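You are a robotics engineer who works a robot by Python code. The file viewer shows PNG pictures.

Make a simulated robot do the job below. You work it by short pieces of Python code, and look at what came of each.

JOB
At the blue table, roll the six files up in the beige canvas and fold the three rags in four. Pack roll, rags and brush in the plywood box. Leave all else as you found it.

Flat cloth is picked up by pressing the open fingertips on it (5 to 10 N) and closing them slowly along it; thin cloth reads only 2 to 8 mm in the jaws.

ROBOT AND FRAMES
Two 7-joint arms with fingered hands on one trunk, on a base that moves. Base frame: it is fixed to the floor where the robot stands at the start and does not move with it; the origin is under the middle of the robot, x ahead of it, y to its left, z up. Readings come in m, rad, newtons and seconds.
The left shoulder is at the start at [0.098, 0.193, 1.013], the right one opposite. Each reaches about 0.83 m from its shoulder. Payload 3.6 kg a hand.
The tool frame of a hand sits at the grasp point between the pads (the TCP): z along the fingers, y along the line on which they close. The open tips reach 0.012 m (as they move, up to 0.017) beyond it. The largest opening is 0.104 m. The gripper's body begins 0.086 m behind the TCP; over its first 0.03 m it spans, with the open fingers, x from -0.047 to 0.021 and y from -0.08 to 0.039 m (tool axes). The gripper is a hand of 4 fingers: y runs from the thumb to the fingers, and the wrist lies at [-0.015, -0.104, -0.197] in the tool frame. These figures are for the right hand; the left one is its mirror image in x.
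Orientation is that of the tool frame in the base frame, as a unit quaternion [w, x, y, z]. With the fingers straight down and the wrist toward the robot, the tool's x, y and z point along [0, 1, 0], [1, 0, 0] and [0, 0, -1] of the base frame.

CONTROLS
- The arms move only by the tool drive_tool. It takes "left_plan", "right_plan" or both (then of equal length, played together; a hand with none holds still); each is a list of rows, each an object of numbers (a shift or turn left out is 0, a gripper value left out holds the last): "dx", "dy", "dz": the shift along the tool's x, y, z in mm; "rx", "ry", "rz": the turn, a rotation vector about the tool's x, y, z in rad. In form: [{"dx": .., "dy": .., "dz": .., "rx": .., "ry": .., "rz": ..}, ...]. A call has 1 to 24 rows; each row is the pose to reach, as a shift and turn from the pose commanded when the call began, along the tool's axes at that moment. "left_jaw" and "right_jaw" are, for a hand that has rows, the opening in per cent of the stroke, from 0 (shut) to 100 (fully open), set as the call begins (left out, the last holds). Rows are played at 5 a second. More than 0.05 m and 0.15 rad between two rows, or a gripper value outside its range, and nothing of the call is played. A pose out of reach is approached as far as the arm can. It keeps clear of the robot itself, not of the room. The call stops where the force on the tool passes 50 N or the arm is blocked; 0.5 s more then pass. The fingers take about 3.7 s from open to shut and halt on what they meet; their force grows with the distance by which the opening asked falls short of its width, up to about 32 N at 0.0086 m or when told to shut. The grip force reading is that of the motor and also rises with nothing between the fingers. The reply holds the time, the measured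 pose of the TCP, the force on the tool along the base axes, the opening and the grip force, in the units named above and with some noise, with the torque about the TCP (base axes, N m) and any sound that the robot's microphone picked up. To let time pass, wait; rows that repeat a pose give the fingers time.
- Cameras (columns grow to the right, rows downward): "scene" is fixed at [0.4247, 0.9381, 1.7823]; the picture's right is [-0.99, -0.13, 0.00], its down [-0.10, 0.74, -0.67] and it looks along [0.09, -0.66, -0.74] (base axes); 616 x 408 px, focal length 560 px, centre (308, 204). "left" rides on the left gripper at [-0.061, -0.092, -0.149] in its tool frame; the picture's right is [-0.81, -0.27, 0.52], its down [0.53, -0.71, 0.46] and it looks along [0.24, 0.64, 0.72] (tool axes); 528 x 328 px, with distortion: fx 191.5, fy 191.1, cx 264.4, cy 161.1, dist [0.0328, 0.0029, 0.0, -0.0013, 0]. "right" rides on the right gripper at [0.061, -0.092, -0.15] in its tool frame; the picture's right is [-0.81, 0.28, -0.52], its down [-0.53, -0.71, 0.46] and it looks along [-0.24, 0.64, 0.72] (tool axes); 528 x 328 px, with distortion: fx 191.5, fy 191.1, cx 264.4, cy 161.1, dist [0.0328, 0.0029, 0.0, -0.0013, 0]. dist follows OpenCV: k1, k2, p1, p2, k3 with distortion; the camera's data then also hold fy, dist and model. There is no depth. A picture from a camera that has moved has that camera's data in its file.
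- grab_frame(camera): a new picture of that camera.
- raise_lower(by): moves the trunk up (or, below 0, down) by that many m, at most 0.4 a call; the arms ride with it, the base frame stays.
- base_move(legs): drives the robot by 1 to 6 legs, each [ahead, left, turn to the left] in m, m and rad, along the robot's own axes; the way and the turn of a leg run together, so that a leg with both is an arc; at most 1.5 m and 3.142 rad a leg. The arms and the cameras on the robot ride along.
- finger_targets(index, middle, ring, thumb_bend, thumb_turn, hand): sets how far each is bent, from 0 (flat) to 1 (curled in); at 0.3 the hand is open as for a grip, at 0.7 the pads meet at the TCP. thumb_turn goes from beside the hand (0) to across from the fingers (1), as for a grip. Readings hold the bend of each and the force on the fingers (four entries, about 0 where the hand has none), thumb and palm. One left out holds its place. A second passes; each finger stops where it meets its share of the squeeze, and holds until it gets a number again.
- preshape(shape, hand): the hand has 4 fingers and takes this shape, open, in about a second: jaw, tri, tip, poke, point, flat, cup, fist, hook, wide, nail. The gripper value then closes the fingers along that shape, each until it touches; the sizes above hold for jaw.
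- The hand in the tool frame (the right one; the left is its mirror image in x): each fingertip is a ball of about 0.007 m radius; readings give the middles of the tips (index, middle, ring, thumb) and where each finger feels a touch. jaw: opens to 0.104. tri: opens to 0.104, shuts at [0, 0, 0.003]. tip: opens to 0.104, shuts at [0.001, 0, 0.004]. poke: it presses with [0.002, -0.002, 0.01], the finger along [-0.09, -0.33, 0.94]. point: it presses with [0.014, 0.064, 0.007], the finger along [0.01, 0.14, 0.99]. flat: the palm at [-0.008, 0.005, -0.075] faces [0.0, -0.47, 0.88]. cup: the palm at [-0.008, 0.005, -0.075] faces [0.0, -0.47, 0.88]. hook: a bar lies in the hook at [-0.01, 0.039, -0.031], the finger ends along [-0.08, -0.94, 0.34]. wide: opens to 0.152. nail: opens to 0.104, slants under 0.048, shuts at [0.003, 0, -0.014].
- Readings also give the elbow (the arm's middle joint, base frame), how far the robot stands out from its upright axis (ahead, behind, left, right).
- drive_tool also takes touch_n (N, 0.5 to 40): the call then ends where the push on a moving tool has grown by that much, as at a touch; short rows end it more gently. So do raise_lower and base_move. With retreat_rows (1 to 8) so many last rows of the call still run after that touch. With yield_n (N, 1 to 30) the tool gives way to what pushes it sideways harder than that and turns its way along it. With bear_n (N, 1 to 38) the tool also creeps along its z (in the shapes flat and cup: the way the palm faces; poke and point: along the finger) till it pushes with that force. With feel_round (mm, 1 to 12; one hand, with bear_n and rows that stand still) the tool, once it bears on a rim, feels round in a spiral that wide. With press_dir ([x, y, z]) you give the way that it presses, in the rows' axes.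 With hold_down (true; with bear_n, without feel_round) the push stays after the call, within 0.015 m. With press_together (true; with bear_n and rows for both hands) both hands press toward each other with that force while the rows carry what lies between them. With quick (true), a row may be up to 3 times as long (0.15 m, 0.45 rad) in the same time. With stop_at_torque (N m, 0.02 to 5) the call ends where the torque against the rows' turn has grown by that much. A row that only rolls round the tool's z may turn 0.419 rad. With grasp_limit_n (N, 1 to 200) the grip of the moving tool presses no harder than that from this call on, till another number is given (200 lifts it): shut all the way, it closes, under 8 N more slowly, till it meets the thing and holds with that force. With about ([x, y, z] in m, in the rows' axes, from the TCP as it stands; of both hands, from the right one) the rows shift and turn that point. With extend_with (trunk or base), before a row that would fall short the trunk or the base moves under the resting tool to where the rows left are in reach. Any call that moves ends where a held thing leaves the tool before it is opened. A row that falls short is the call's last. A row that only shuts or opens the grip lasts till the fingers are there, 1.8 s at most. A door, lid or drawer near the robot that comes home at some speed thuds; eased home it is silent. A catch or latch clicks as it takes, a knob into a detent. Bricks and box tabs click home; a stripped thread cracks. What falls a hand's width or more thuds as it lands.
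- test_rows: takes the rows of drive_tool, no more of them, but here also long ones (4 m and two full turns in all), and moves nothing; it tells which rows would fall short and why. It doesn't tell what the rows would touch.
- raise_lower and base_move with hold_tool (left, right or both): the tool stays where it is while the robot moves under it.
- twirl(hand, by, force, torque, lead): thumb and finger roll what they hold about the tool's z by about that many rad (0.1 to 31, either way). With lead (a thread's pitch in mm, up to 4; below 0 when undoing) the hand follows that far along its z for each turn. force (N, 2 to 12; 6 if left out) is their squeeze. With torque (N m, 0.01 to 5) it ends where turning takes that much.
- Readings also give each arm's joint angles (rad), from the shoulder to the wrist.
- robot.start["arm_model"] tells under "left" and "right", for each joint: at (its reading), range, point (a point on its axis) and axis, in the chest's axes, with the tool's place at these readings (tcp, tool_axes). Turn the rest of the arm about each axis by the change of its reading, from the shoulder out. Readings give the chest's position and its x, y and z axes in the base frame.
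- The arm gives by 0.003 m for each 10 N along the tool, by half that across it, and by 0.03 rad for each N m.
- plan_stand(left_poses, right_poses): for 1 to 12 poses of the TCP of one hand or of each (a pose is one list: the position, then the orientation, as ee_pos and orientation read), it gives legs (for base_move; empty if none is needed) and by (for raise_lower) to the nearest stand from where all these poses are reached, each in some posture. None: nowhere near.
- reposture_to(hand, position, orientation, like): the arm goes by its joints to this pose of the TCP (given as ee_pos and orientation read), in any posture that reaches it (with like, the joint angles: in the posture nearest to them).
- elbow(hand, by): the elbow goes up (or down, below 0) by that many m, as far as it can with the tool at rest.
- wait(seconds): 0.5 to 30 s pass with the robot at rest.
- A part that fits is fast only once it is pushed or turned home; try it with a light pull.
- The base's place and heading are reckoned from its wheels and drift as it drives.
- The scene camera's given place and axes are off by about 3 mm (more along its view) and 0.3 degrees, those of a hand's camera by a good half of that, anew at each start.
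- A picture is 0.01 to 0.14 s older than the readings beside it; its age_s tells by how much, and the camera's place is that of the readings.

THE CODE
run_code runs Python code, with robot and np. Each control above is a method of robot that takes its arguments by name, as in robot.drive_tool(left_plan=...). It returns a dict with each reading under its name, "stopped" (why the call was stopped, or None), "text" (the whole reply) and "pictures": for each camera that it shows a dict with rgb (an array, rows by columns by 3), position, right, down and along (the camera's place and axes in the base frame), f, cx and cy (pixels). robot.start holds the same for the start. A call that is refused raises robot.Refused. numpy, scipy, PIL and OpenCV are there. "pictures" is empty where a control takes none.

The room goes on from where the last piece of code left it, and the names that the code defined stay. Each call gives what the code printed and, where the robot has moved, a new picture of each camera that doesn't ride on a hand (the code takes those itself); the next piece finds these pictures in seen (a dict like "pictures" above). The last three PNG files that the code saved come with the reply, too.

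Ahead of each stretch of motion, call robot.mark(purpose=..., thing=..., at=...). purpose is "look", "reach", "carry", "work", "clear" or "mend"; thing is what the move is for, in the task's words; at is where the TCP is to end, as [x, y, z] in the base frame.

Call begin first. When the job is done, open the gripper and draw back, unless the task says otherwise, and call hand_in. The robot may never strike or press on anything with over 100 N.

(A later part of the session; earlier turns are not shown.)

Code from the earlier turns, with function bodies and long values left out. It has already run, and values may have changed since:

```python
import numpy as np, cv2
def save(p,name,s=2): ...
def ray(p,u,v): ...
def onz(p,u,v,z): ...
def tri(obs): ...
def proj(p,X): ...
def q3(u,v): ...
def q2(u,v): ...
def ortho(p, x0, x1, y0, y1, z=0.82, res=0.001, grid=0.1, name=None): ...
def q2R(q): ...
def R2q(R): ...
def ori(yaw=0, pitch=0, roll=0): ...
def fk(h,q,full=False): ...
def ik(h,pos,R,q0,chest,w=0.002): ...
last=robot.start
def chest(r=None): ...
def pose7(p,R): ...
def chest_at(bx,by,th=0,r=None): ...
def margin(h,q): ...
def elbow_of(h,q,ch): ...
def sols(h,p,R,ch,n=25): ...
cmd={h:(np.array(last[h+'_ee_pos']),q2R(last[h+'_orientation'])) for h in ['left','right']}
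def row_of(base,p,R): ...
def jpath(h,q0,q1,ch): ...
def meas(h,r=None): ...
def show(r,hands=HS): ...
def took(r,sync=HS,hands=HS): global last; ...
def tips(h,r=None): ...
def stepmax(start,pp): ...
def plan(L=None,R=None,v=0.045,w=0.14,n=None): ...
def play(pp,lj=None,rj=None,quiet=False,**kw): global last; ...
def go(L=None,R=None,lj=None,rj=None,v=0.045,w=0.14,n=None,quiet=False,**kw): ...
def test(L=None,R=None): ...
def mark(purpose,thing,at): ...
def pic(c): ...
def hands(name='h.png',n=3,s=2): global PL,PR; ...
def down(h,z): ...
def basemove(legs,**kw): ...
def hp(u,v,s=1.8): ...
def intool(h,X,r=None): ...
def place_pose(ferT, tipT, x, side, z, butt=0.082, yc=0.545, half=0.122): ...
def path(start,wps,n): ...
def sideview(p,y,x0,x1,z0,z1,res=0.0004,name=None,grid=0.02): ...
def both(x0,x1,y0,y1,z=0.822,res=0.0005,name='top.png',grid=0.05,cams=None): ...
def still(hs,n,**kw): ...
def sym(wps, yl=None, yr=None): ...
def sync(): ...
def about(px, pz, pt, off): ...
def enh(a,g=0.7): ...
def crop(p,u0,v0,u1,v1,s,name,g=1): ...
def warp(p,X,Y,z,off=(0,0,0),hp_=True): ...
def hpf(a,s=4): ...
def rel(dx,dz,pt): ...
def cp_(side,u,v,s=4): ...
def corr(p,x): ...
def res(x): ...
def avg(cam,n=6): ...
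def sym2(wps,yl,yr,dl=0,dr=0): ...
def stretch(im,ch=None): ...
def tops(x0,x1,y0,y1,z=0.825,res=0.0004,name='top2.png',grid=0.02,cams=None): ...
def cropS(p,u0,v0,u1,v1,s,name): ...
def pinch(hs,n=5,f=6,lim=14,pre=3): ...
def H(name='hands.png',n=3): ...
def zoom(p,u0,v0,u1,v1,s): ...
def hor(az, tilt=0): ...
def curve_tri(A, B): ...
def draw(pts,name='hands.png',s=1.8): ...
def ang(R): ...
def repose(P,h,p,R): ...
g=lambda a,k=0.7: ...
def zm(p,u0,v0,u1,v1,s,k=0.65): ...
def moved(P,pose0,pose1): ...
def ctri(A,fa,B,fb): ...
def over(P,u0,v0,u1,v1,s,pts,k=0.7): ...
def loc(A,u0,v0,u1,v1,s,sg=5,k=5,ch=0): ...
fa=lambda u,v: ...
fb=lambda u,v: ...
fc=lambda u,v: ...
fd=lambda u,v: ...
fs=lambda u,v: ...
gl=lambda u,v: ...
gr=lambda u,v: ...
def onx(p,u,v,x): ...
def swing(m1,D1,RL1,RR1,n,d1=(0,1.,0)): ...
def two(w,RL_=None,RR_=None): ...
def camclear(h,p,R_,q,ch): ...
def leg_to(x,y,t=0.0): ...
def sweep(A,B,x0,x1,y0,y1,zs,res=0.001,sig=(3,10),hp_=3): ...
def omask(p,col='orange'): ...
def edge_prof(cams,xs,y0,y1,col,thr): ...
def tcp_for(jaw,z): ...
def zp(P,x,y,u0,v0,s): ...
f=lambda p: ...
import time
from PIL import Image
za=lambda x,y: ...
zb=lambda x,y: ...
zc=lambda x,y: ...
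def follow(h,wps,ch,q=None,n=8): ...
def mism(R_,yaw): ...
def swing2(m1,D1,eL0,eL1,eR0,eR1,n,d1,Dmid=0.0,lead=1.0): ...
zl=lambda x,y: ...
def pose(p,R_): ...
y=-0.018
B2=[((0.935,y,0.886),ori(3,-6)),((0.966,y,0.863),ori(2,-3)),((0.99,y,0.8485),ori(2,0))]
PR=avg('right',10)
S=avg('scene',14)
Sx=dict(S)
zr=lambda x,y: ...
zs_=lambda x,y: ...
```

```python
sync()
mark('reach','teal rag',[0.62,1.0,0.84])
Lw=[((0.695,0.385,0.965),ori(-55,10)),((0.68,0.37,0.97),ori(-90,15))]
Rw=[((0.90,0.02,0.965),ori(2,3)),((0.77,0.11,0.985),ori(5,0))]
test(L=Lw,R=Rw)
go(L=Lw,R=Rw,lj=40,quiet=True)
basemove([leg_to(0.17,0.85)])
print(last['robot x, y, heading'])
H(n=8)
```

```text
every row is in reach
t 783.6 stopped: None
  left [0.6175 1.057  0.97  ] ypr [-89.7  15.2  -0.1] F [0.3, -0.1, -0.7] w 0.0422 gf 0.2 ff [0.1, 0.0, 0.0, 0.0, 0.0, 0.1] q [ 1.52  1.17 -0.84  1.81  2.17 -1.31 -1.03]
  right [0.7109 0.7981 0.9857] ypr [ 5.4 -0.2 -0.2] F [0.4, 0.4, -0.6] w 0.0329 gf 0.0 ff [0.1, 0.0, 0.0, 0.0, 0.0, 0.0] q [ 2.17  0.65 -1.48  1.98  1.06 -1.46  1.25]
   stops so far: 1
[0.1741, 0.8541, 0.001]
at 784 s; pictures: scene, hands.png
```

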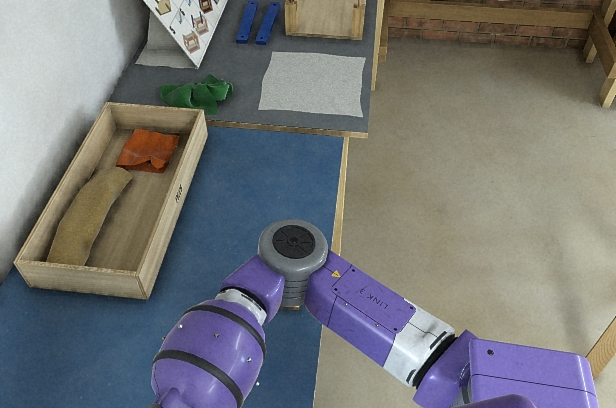

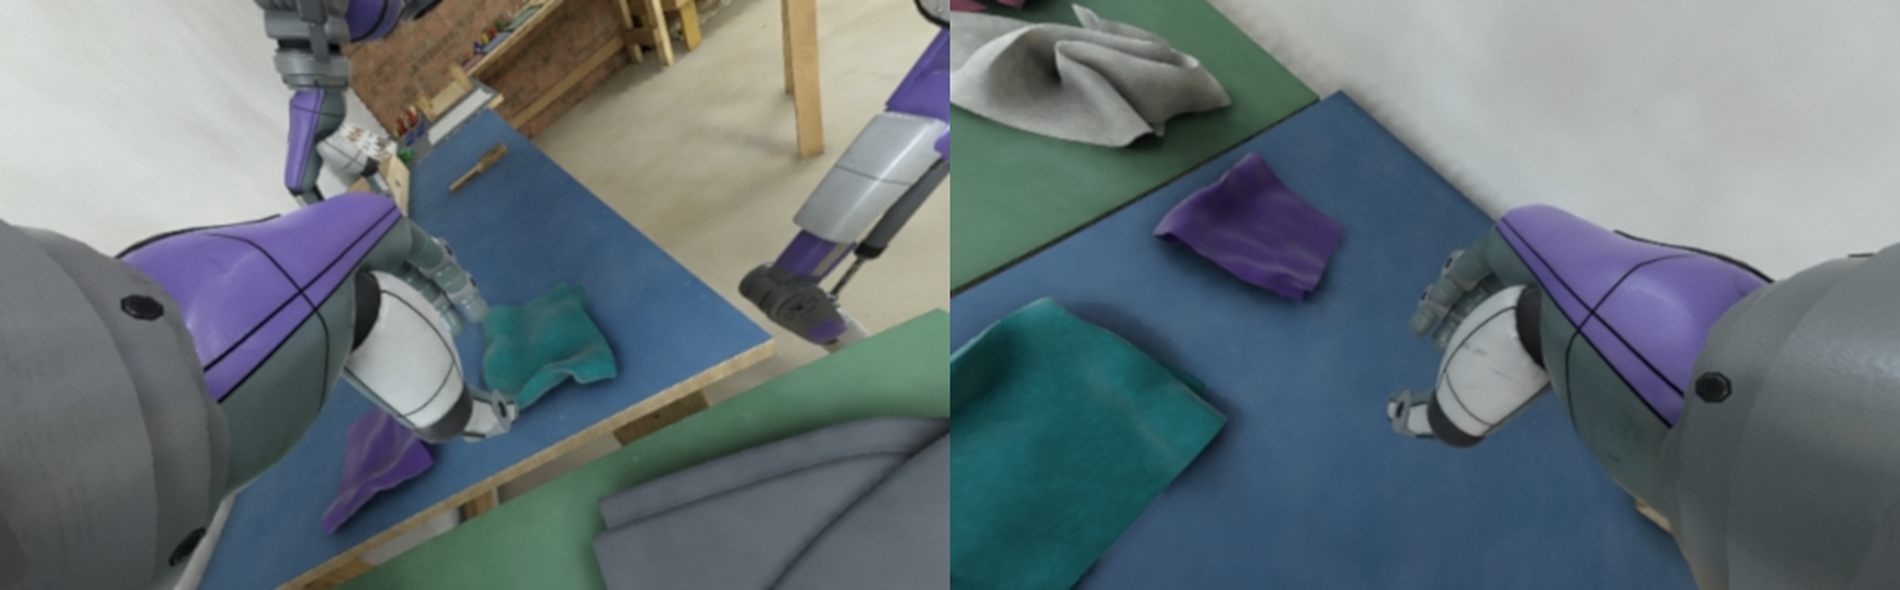

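```python
PL=avg('left',14);PR=avg('right',14)
Image.fromarray(np.hstack([zm(PL,255,145,355,245,9,0.6),zm(PL,165,210,265,310,9,0.6)]).astype(np.uint8)).save('z.png')
Image.fromarray(np.hstack([zm(PR,0,150,170,328,5,0.6),zm(PR,100,70,230,180,8.1,0.6)[:890]]).astype(np.uint8)).save('z1.png')
tops(0.50,0.96,0.82,1.10,0.826,0.0005)
```

```text
at 784 s; pictures: z.png, z1.png, top2.png
```

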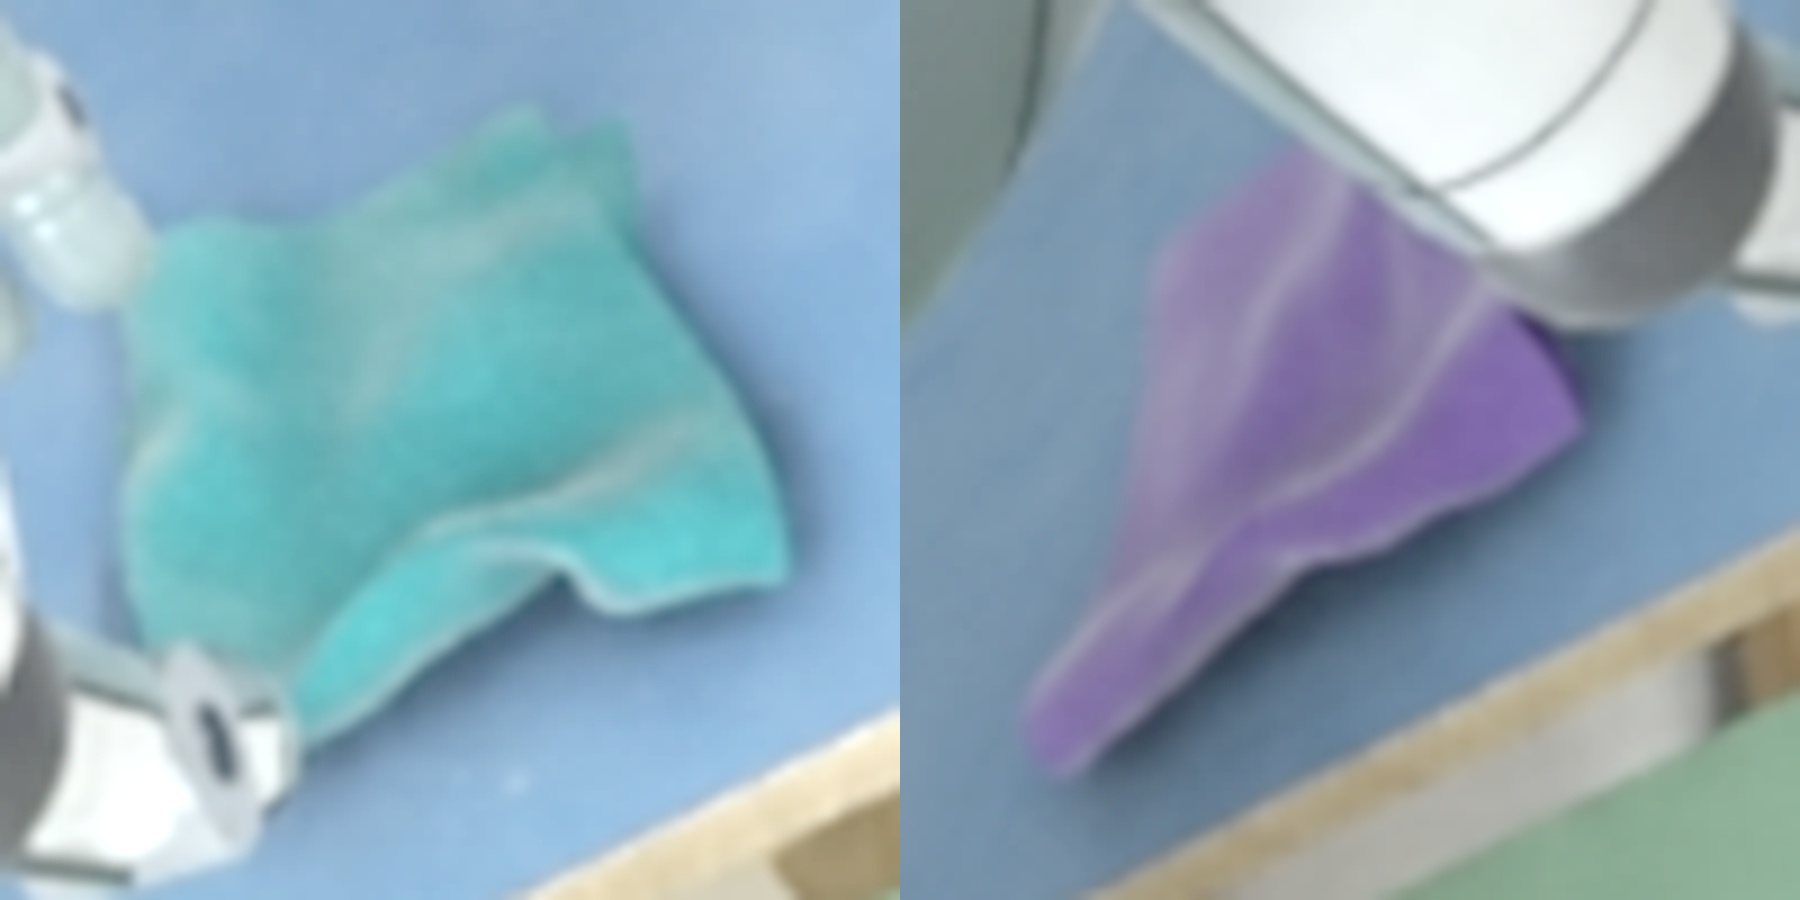

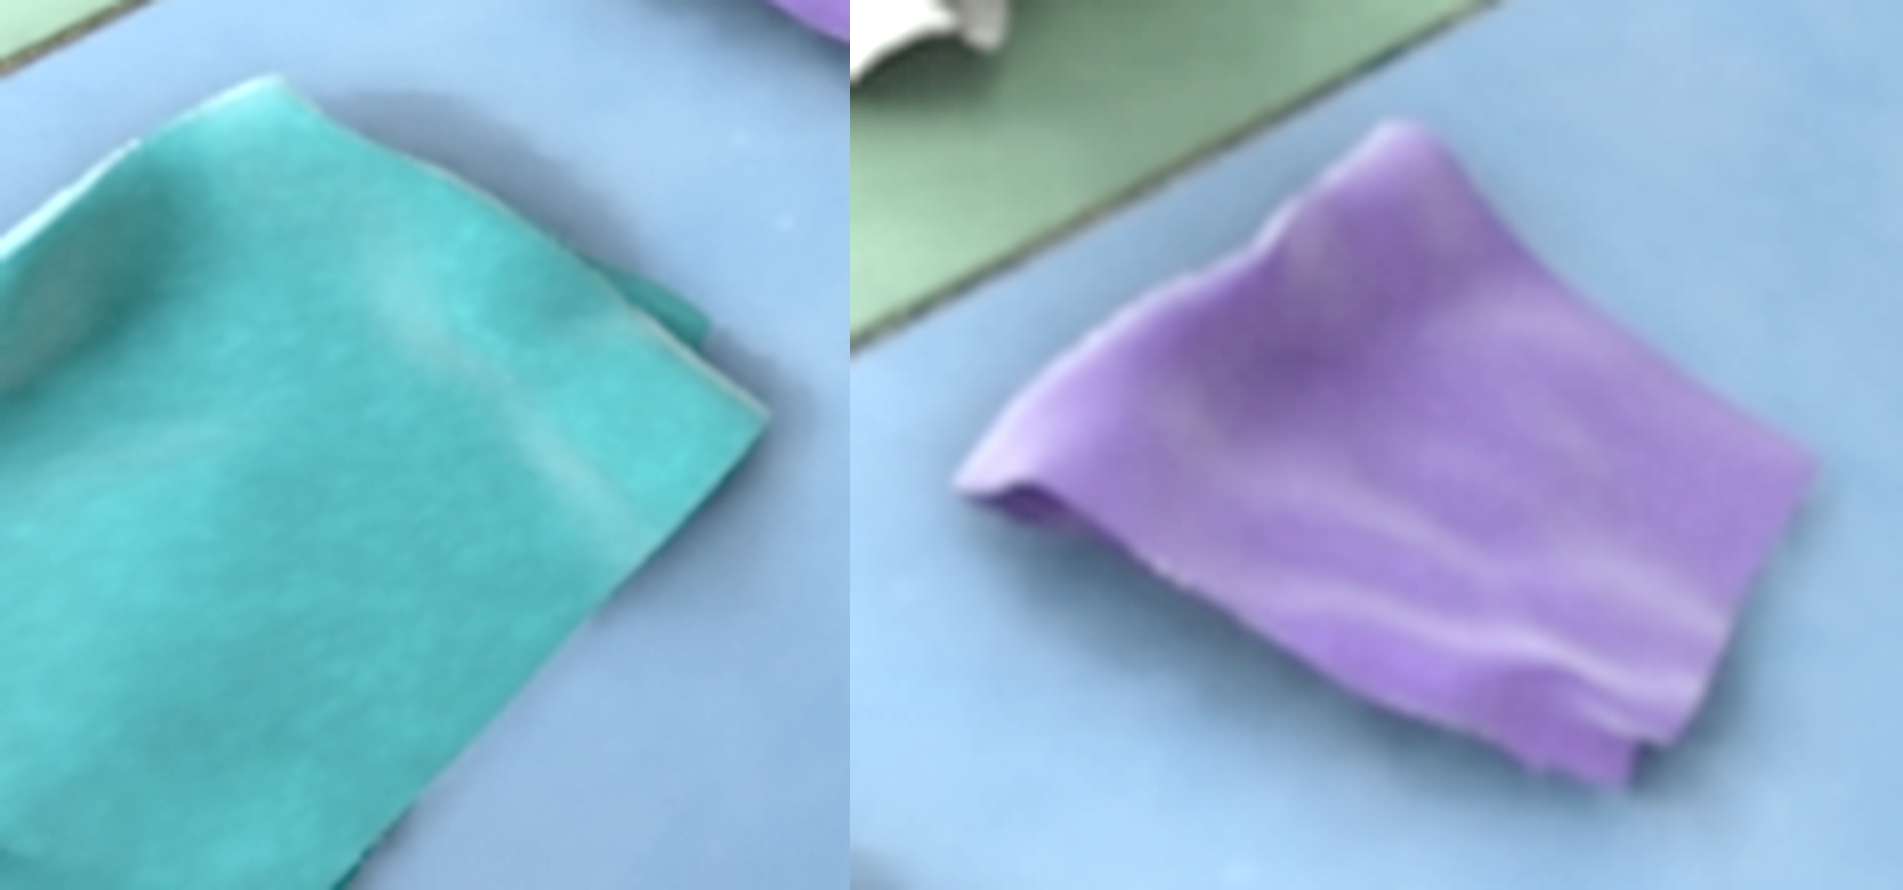

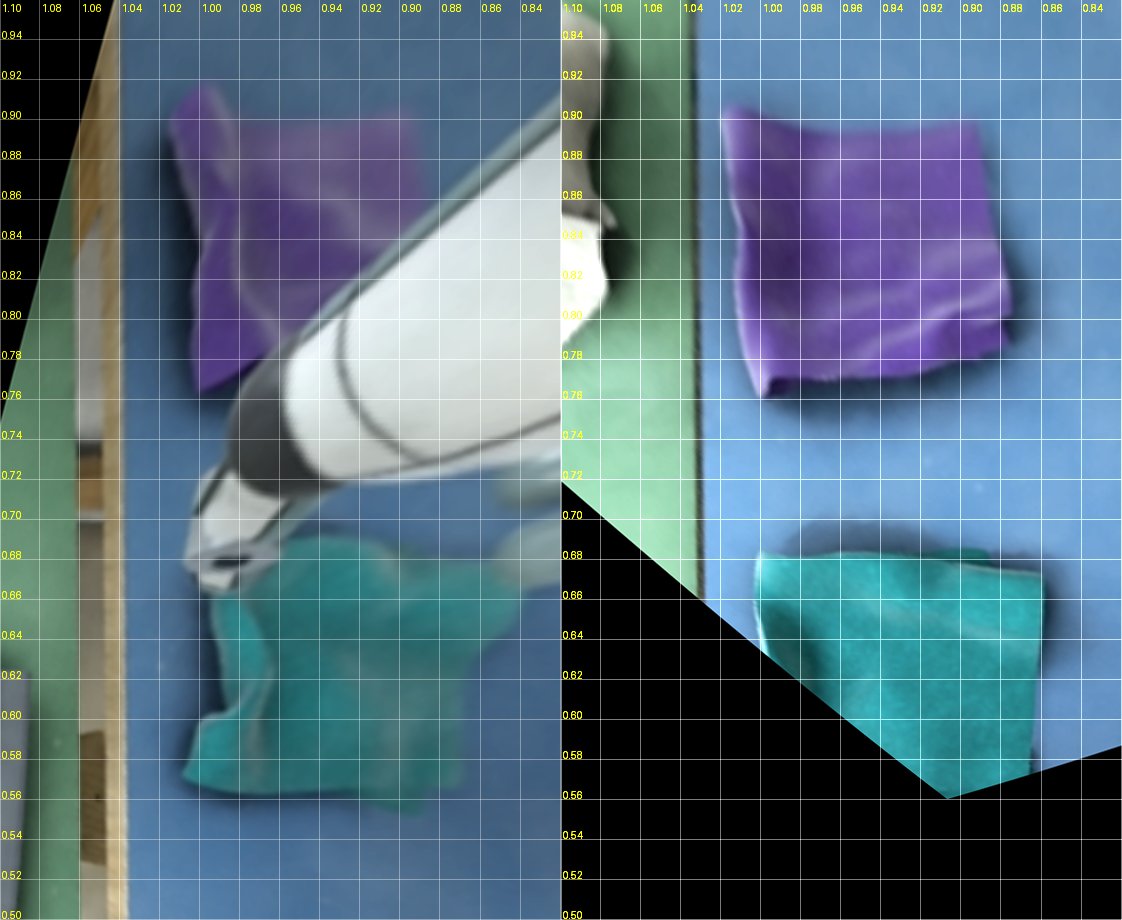

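```python
PL1=PL;PR1=PR
go(L=[((0.62,1.04,0.885),ori(-90,25))],v=0.025)
PL=avg('left',12);H(n=8)
print(PL['position'],camclear('left',*cmd['left'],np.array(last['left_joint angles']),chest(last)))
Image.fromarray(zm(PL,220,120,380,260,10,0.55).astype(np.uint8)).save('z.png')
```

```text
t 785.2 stopped: None
  left [0.6195 1.0402 0.8848] ypr [-89.9  25.   -0. ] F [0.3, -0.1, 0.2] w 0.0422 gf 0.1 ff [0.1, 0.1, 0.1, 0.0, 0.1, 0.0] q [ 1.25  1.12 -0.82  1.72  2.26 -1.16 -1.34]
   left joints allow a turn about the tool's z of: [2.269, -0.873] | stops so far: 1
[0.5593 1.1869 0.9793] (0.069, -0.058)
at 785 s; pictures: scene, hands.png, z.png
```

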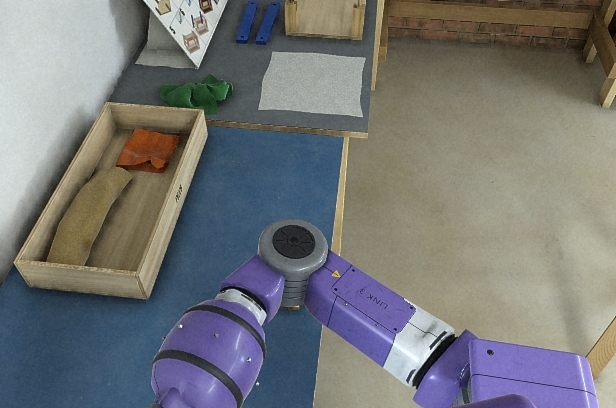

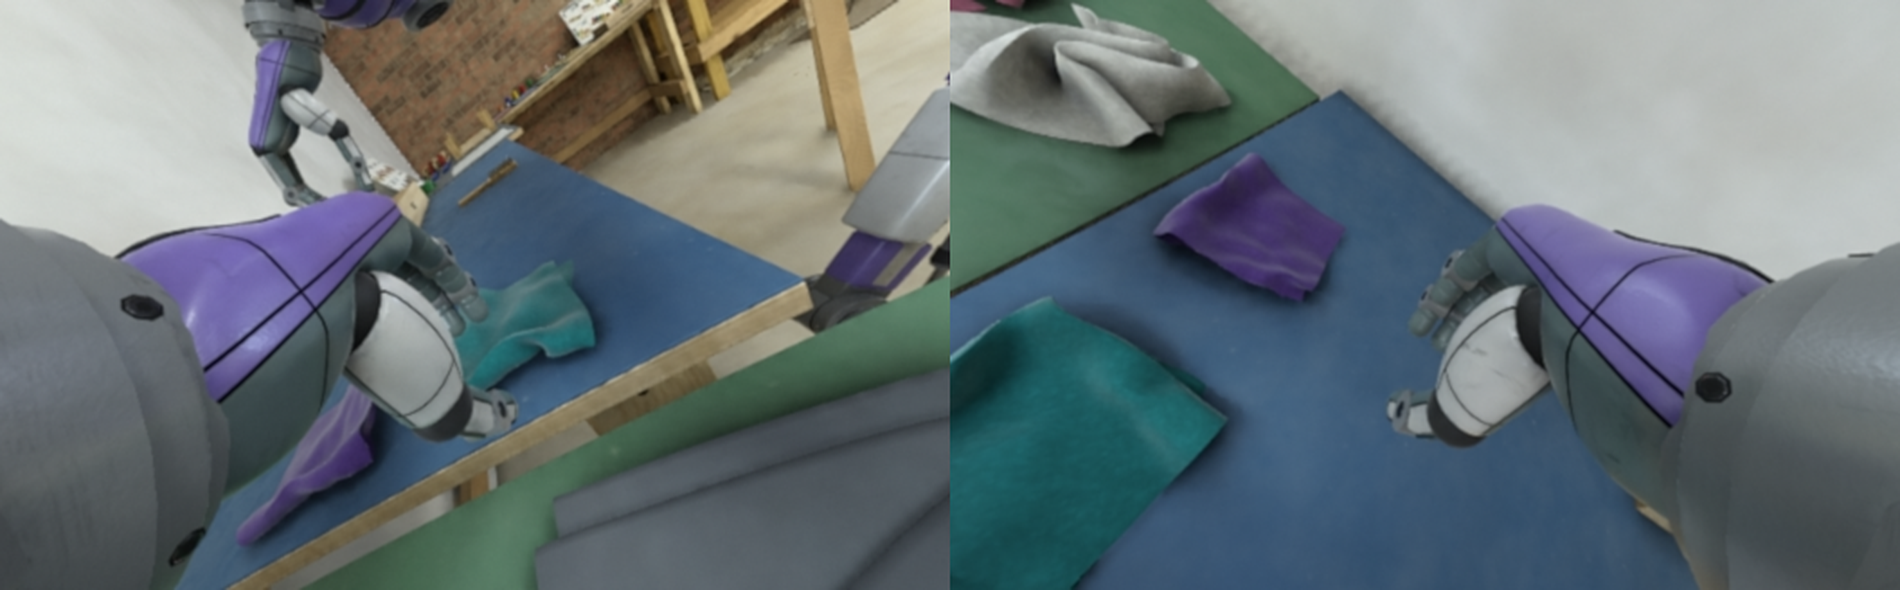

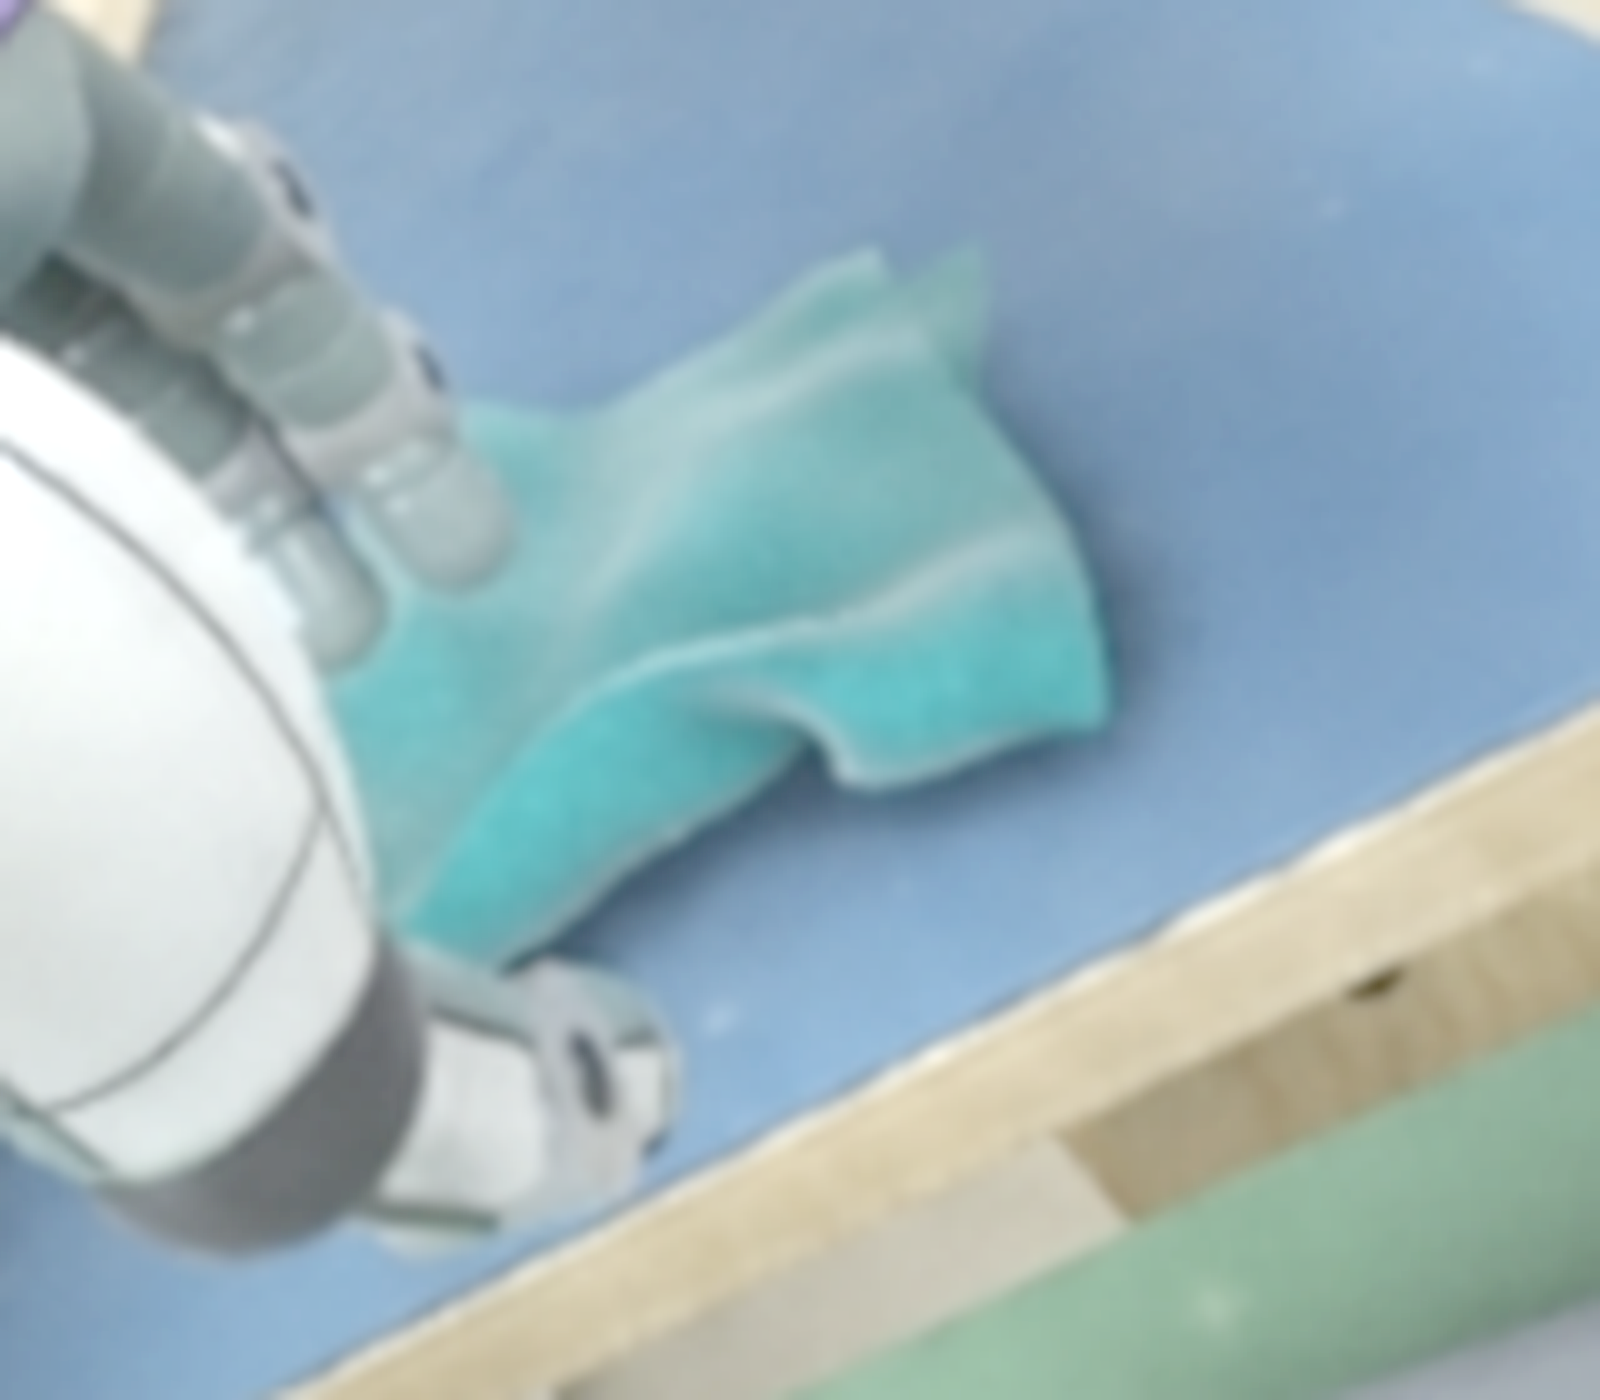

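```python
PL2=PL
z1=lambda x,y: zp(PL1,x,y,255,145,9); z2=lambda x,y: zp(PL2,x,y,220,120,10)
def h1(P,u,v): return (P,(u+.5)/1.8-.5,(v+.5)/1.8-.5)
for n_,a,b in [('corner-x',(785,580),(1105,722)),('knee',(605,612),(858,790)),('notch',(562,575),(803,745)),('crease end',(470,540),(725,690)),('top',(440,525),(665,660)),('far',(540,105),(878,250)),('far2',(625,120),(978,245))]:
    x,e=tri([z1(*a),z2(*b)]);print(n_,x.round(4),e)
for n_,a,b in [('grey1',(600,496),(555,500)),('grey2',(592,540),(535,552)),('tablecorner',(773,340),(806,282))]:
    x,e=tri([h1(PL1,*a),h1(PL2,*b)]);print(n_,x.round(4),e)
print(edge_prof((PL1,PL2),np.arange(0.575,0.665,0.01),0.95,1.03,'teal',0.09).round(4))
print(edge_prof((PL1,PL2),np.arange(0.785,0.90,0.01),0.95,1.035,'purple',0.05).round(4))
```

```text
corner-x [0.5717 1.0072 0.8235] [0.0005, 0.0005]
knee [0.6014 0.9975 0.8243] [0.0001, 0.0001]
notch [0.605  0.9898 0.8286] [0.0001, 0.0001]
crease end [0.6147 0.9757 0.8318] [0.0026, 0.0026]
top [0.617  0.9783 0.8425] [0.0018, 0.0018]
far [0.5652 0.8691 0.8225] [0.0, 0.0]
far2 [0.5512 0.8892 0.8231] [0.0004, 0.0004]
grey1 [0.6262 1.0786 0.8118] [0.0011, 0.0011]
grey2 [0.6385 1.1023 0.8214] [0.0003, 0.0003]
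tablecorner [0.4677 1.0329 0.8179] [0.0005, 0.0005]
[[0.575  1.0035 0.8223]
 [0.585  1.0008 0.8256]
 [0.595  0.9962 0.825 ]
 [0.605  0.9828 0.8299]
 [0.615  0.9801 0.8214]
 [0.625  0.9827 0.8238]
 [0.635  0.9864 0.827 ]
 [0.645  0.9897 0.8277]
 [0.655  0.9886 0.8257]
 [0.665  0.9723 0.8325]]
code215:21: RuntimeWarning: divide by zero encountered in scalar divide
  (a0,a1),(b0,b1)=L_;t=(a0-b0)/((b1-b0)-(a1-a0));out.append((x,a0+(a1-a0)*t,0.825+0.02*t))
[[0.785  1.0062 0.8266]
 [0.795  1.0082 0.8302]
 [0.805  1.0136 0.8394]
 [0.815  1.0059 0.8294]
 [0.825  1.0054 0.8283]
 [0.835  1.0038 0.8293]
 [0.845  0.9897 0.8168]
 [0.855  1.0028 0.8255]
 [0.865  0.9905 0.8133]
 [0.875     inf    inf]
 [0.885     nan    nan]
 [0.895     nan    nan]]
at 785 s; pictures: none, as the robot has not moved
```

```python
from PIL import ImageDraw
def xplane(P,x,y0=0.93,y1=1.02,z0=0.818,z1=0.86):
    return
def curve_rays(pts,zf,x):
    # pts: polyline in zoomed pixels; returns for plane x the line y(z) at two heights
    out=[]
    P_=np.array(pts,float);t=np.linspace(0,1,200);s=np.linspace(0,1,len(P_))
    Q=np.c_[np.interp(t,s,P_[:,0]),np.interp(t,s,P_[:,1])]
    for z in (0.825,0.845):
        W=np.array([onz(*zf(*q),z) for q in Q]);i=np.argsort(W[:,0]);out.append(np.interp(x,W[i,0],W[i,1],left=np.nan,right=np.nan))
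    return out
def cross(a,b):
    t=(a[0]-b[0])/((b[1]-b[0])-(a[1]-a[0]));return round(a[0]+(a[1]-a[0])*t,4),round(0.825+0.02*t,4)
zR=lambda x,y: zp(PR1,x,y,0,150,5)
top2=[(400,925),(440,860),(490,785),(560,715),(665,658),(760,635),(850,610),(950,565),(1040,540)]
top1=[(290,680),(330,615),(380,565),(440,525),(520,505),(580,485),(640,450),(710,420)]
silR=[(0,240),(70,187),(135,145),(200,110),(272,75)]
low2=[(500,970),(580,905),(680,835),(750,785),(803,745)];low1=[(300,750),(370,700),(440,645),(500,610),(562,575)]
for x in np.arange(0.605,0.675,0.01):
    a,b,c=curve_rays(top2,z2,x),curve_rays(top1,z1,x),curve_rays(silR,zR,x)
    print(round(x,3),'top L1L2',cross(a,b),'top L2R',cross(a,c),'low',cross(curve_rays(low2,z2,x),curve_rays(low1,z1,x)))
PL2=avg('left',20)
Image.fromarray(np.hstack([zm(PL2,255,165,335,230,12,0.9)[:780],zm(PR1,0,155,70,245,8.7,0.8)[:780]]).astype(np.uint8)).save('z.png')
```

```text
0.605 top L1L2 (np.float64(0.9833), np.float64(0.843)) top L2R (np.float64(nan), np.float64(nan)) low (np.float64(nan), np.float64(nan))
0.615 top L1L2 (np.float64(0.9821), np.float64(0.8455)) top L2R (np.float64(nan), np.float64(nan)) low (np.float64(0.988), np.float64(0.8257))
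0.625 top L1L2 (np.float64(0.9825), np.float64(0.8462)) top L2R (np.float64(nan), np.float64(nan)) low (np.float64(0.9868), np.float64(0.8237))
0.635 top L1L2 (np.float64(0.9848), np.float64(0.8465)) top L2R (np.float64(0.989), np.float64(0.849)) low (np.float64(0.9871), np.float64(0.8229))
0.645 top L1L2 (np.float64(0.9868), np.float64(0.8439)) top L2R (np.float64(0.9919), np.float64(0.8466)) low (np.float64(nan), np.float64(nan))
0.655 top L1L2 (np.float64(nan), np.float64(nan)) top L2R (np.float64(0.9946), np.float64(0.8426)) low (np.float64(nan), np.float64(nan))
0.665 top L1L2 (np.float64(nan), np.float64(nan)) top L2R (np.float64(nan), np.float64(nan)) low (np.float64(nan), np.float64(nan))
0.675 top L1L2 (np.float64(nan), np.float64(nan)) top L2R (np.float64(nan), np.float64(nan)) low (np.float64(nan), np.float64(nan))
at 785 s; pictures: z.png
```

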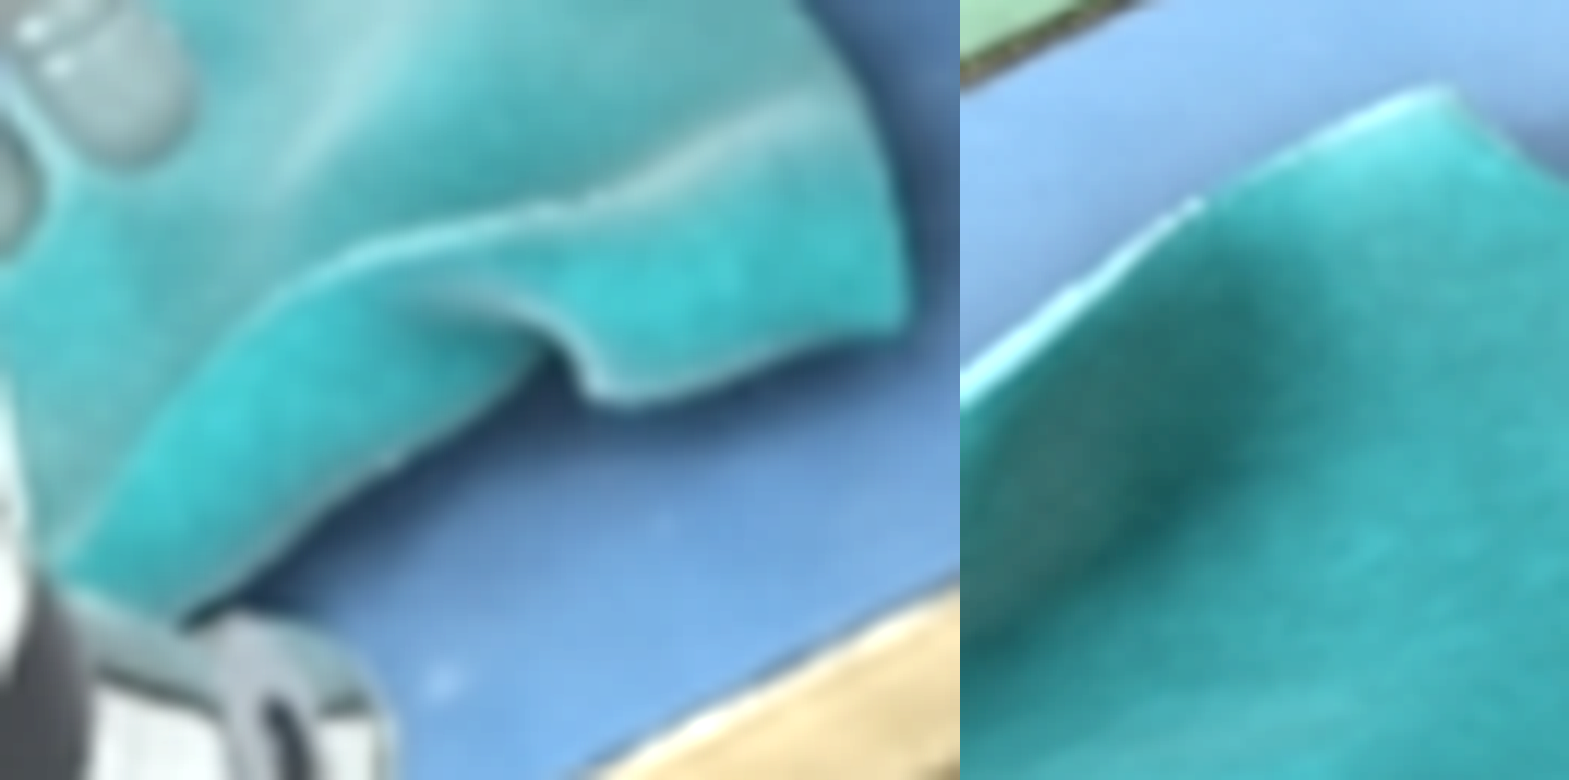

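```python
Rg=ori(-90,5);pg=np.array([0.622,0.980,0.8368])
mark('reach','teal rag',pg)
go(L=[((0.622,0.995,0.878),ori(-90,12)),(pg+[0,0,0.022],Rg)],v=0.025,lj=36,quiet=True)
r=go(L=[(pg,Rg)],v=0.008,touch_n=2.5)
print(last['left_fingertips'])
H(n=6)
Image.fromarray(np.hstack([zm(PL,225,150,325,250,9,0.6),zm(PR,0,120,110,230,8.19,0.6)[:900]]).astype(np.uint8)).save('z.png')
```

```text
t 788.0 stopped: None
  left [0.6225 0.9803 0.8373] ypr [-90.    5.   -0.1] F [0.4, -0.2, -0.1] w 0.0374 gf 0.1 ff [0.0, 0.0, 0.0, 0.0, 0.0, 0.0] q [ 1.45  0.95 -1.07  1.85  1.76 -1.11 -0.89]
   left joints allow a turn about the tool's z of: [2.618, -3.142] | stops so far: 1
[[-0.0062, 0.0262, 0.0037], [0.0114, 0.0256, 0.0036], [0.0267, 0.0259, -0.0003], [0.0001, -0.0269, 0.0032]]
at 788 s; pictures: scene, hands.png, z.png
```

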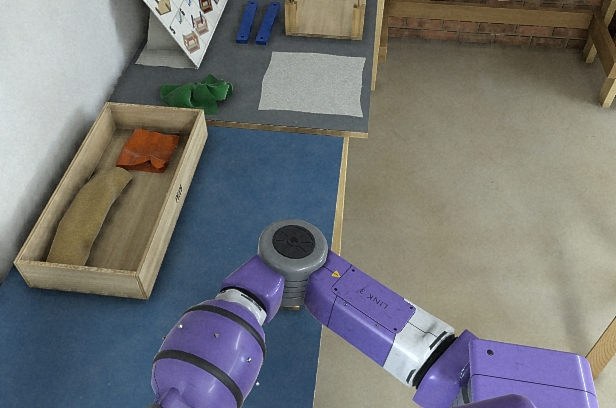

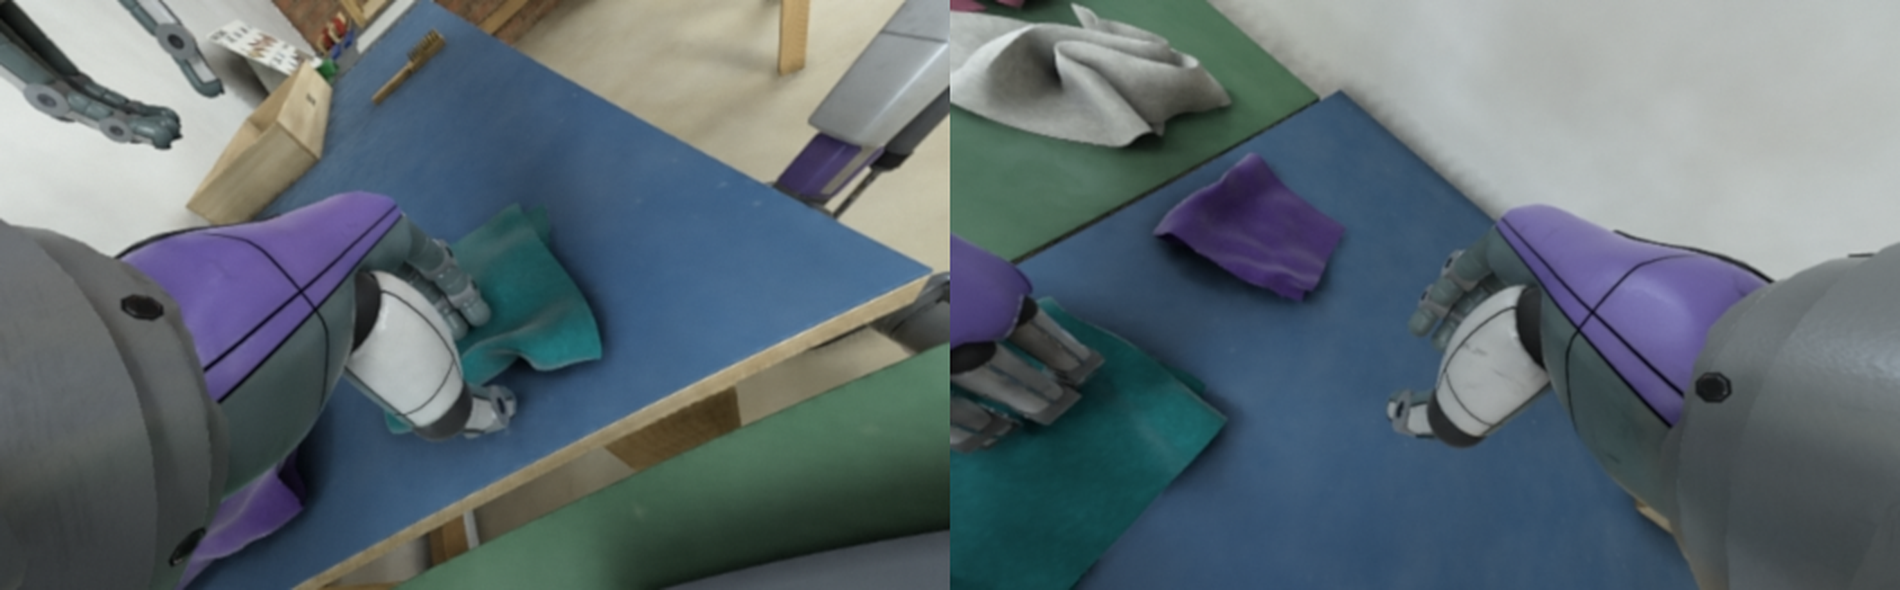

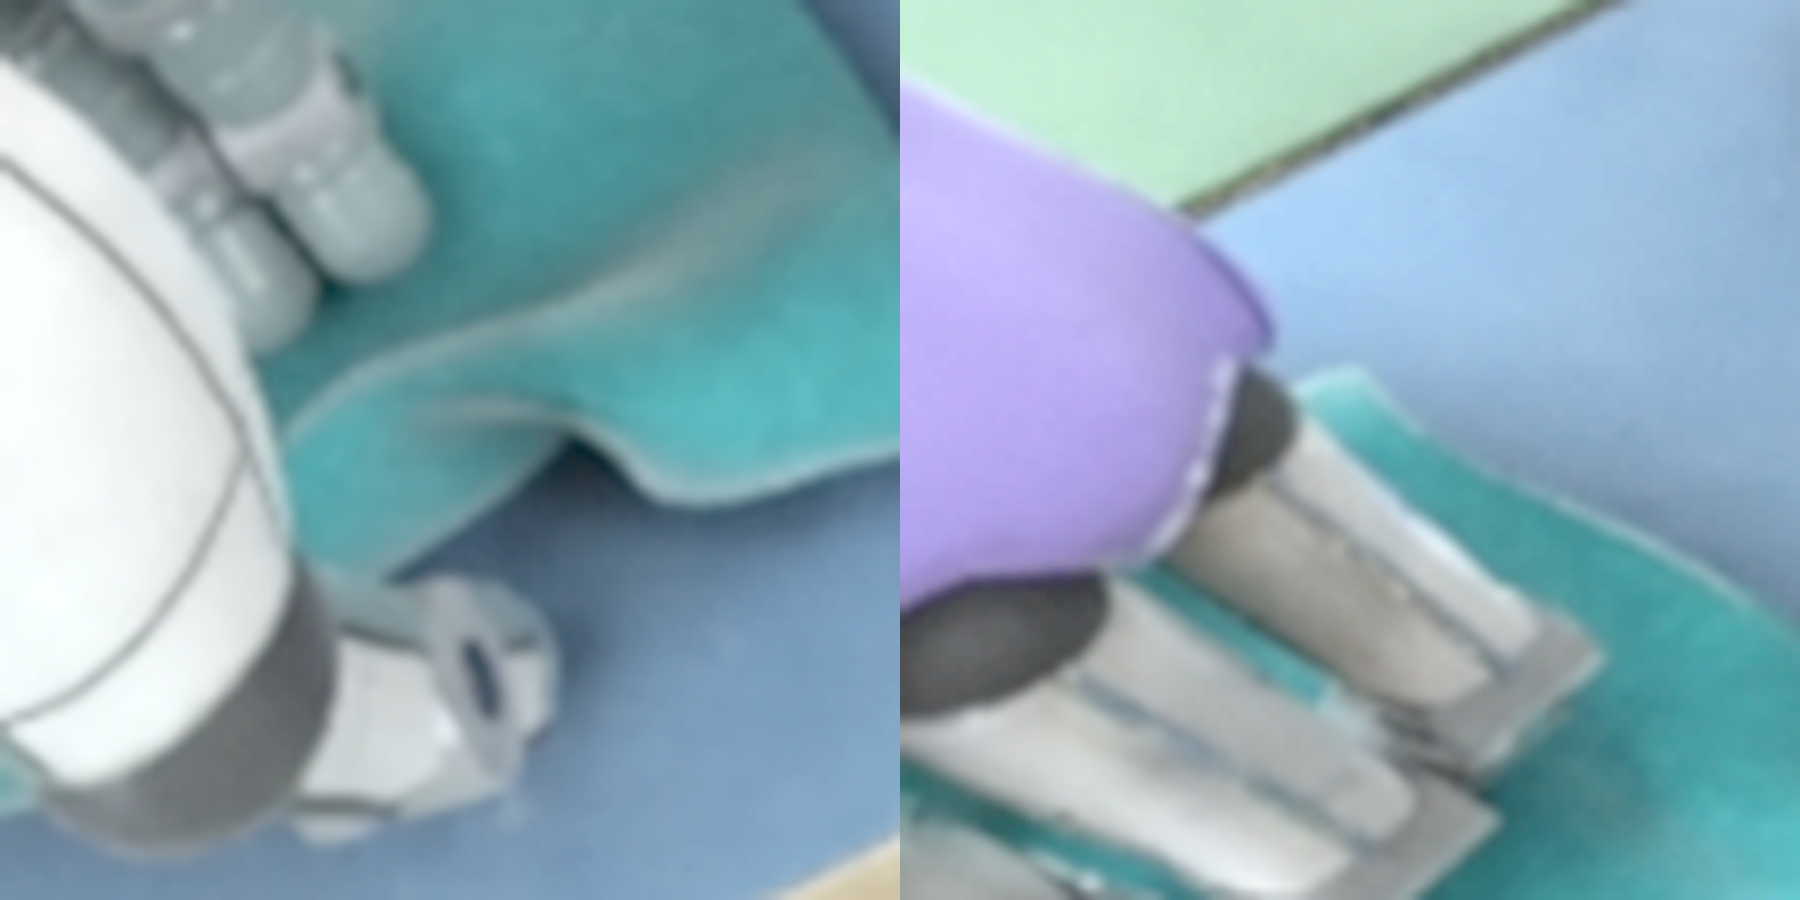

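```python
r=go(L=[(np.array([0.622,0.976,0.8358]),Rg)],n=4,lj=17)
print(last['left_fingertips'])
PL=avg('left',6)
Image.fromarray(zm(PL,230,155,320,245,10,0.6).astype(np.uint8)).save('z.png')
```

```text
t 790.0 stopped: None
  left [0.6221 0.9763 0.8364] ypr [-90.    5.   -0.1] F [0.9, 0.1, -0.3] w 0.0129 gf 2.1 ff [0.0, 0.0, 0.1, 0.0, 0.0, 0.1] q [ 1.45  0.94 -1.07  1.85  1.75 -1.11 -0.88]
   left joints allow a turn about the tool's z of: [2.618, -3.142] | stops so far: 1
[[-0.0061, 0.0115, 0.0031], [0.0115, 0.0123, 0.0036], [0.0277, 0.0093, 0.001], [-0.0008, -0.0112, 0.0022]]
at 790 s; pictures: scene, z.png
```

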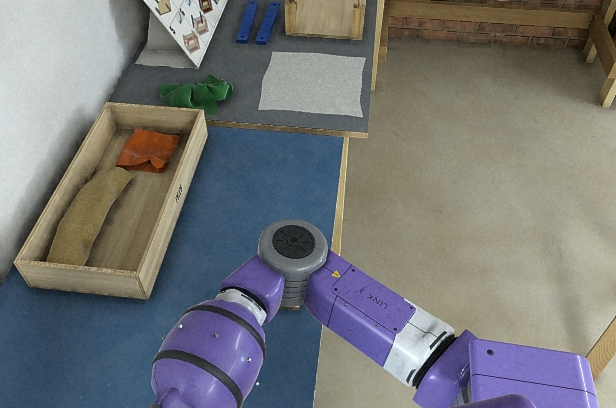

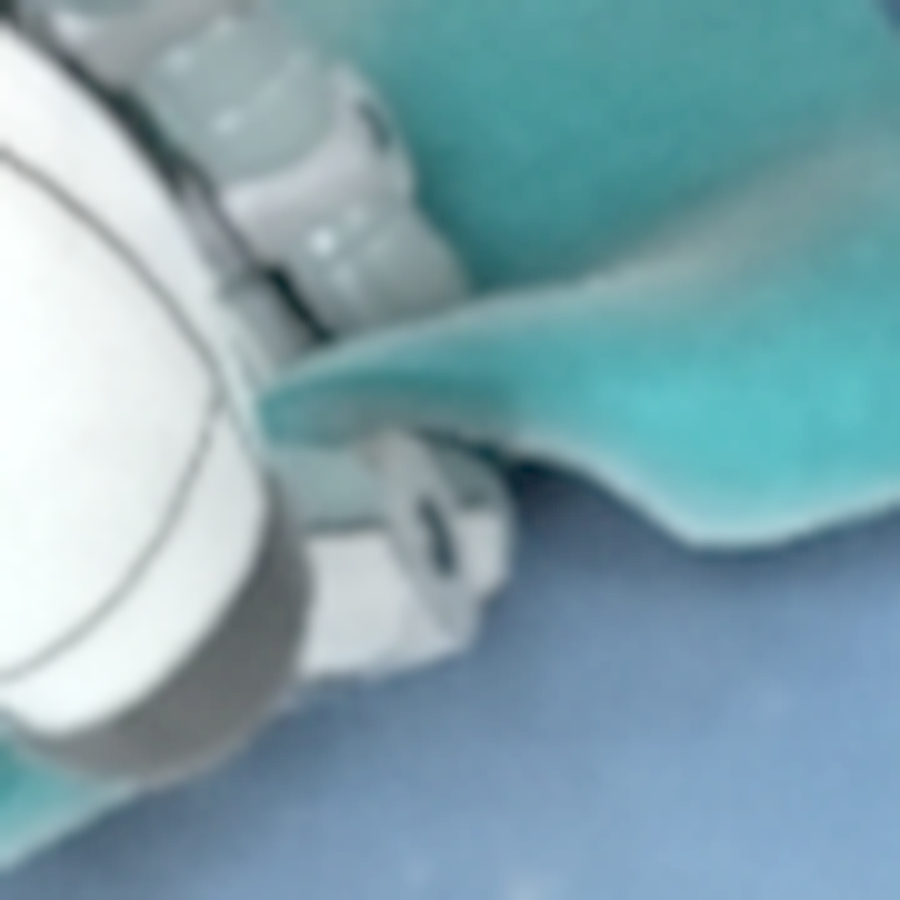

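```python
r=go(L=[(np.array([0.622,0.976,0.8345]),ori(-90,3))],n=5,lj=0,grasp_limit_n=26)
if last['left_grip_force']<20: r=still(['left'],3)
print(last['left_fingertips'])
PL=avg('left',4);a=zm(PL,230,155,320,245,10,0.6)
if last['left_grip_force']>20:
    mark('carry','teal rag',[0.95,0.305,0.87])
    r=go(L=[(np.array([0.622,0.968,0.872]),ori(-90,3))],v=0.012)
    print(last['left_fingertips'])
H(n=5)
Image.fromarray(np.hstack([a,zm(PL,220,120,370,270,6,0.6)]).astype(np.uint8)).save('z.png')
```

```text
t 791.3 stopped: None
  left [0.6221 0.9758 0.8354] ypr [-89.9   3.3  -0.1] F [1.2, -0.6, 2.3] w 0.003 gf 26.0 ff [0.0, 0.1, 0.0, 0.0, 0.1, 0.0] q [ 1.47  0.93 -1.09  1.86  1.71 -1.12 -0.84]
   left joints allow a turn about the tool's z of: [2.618, -2.094] | stops so far: 1
[[-0.0075, 0.008, 0.0035], [0.0114, 0.0074, 0.0034], [0.0265, 0.0029, 0.0015], [-0.0018, -0.0054, 0.0011]]
t 792.7 stopped: None
  left [0.6224 0.9676 0.8721] ypr [-89.9   3.3  -0.1] F [0.4, -0.2, -0.7] w 0.003 gf 26.2 ff [0.0, 0.1, 0.0, 0.0, 0.0, 0.0] q [ 1.53  0.92 -1.06  1.9   1.73 -1.18 -0.76]
   left joints allow a turn about the tool's z of: [2.618, -3.142] | stops so far: 1
[[-0.0075, 0.008, 0.0035], [0.0116, 0.0063, 0.0031], [0.0265, 0.0016, 0.0007], [-0.0018, -0.0054, 0.0011]]
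at 793 s; pictures: scene, hands.png, z.png
```

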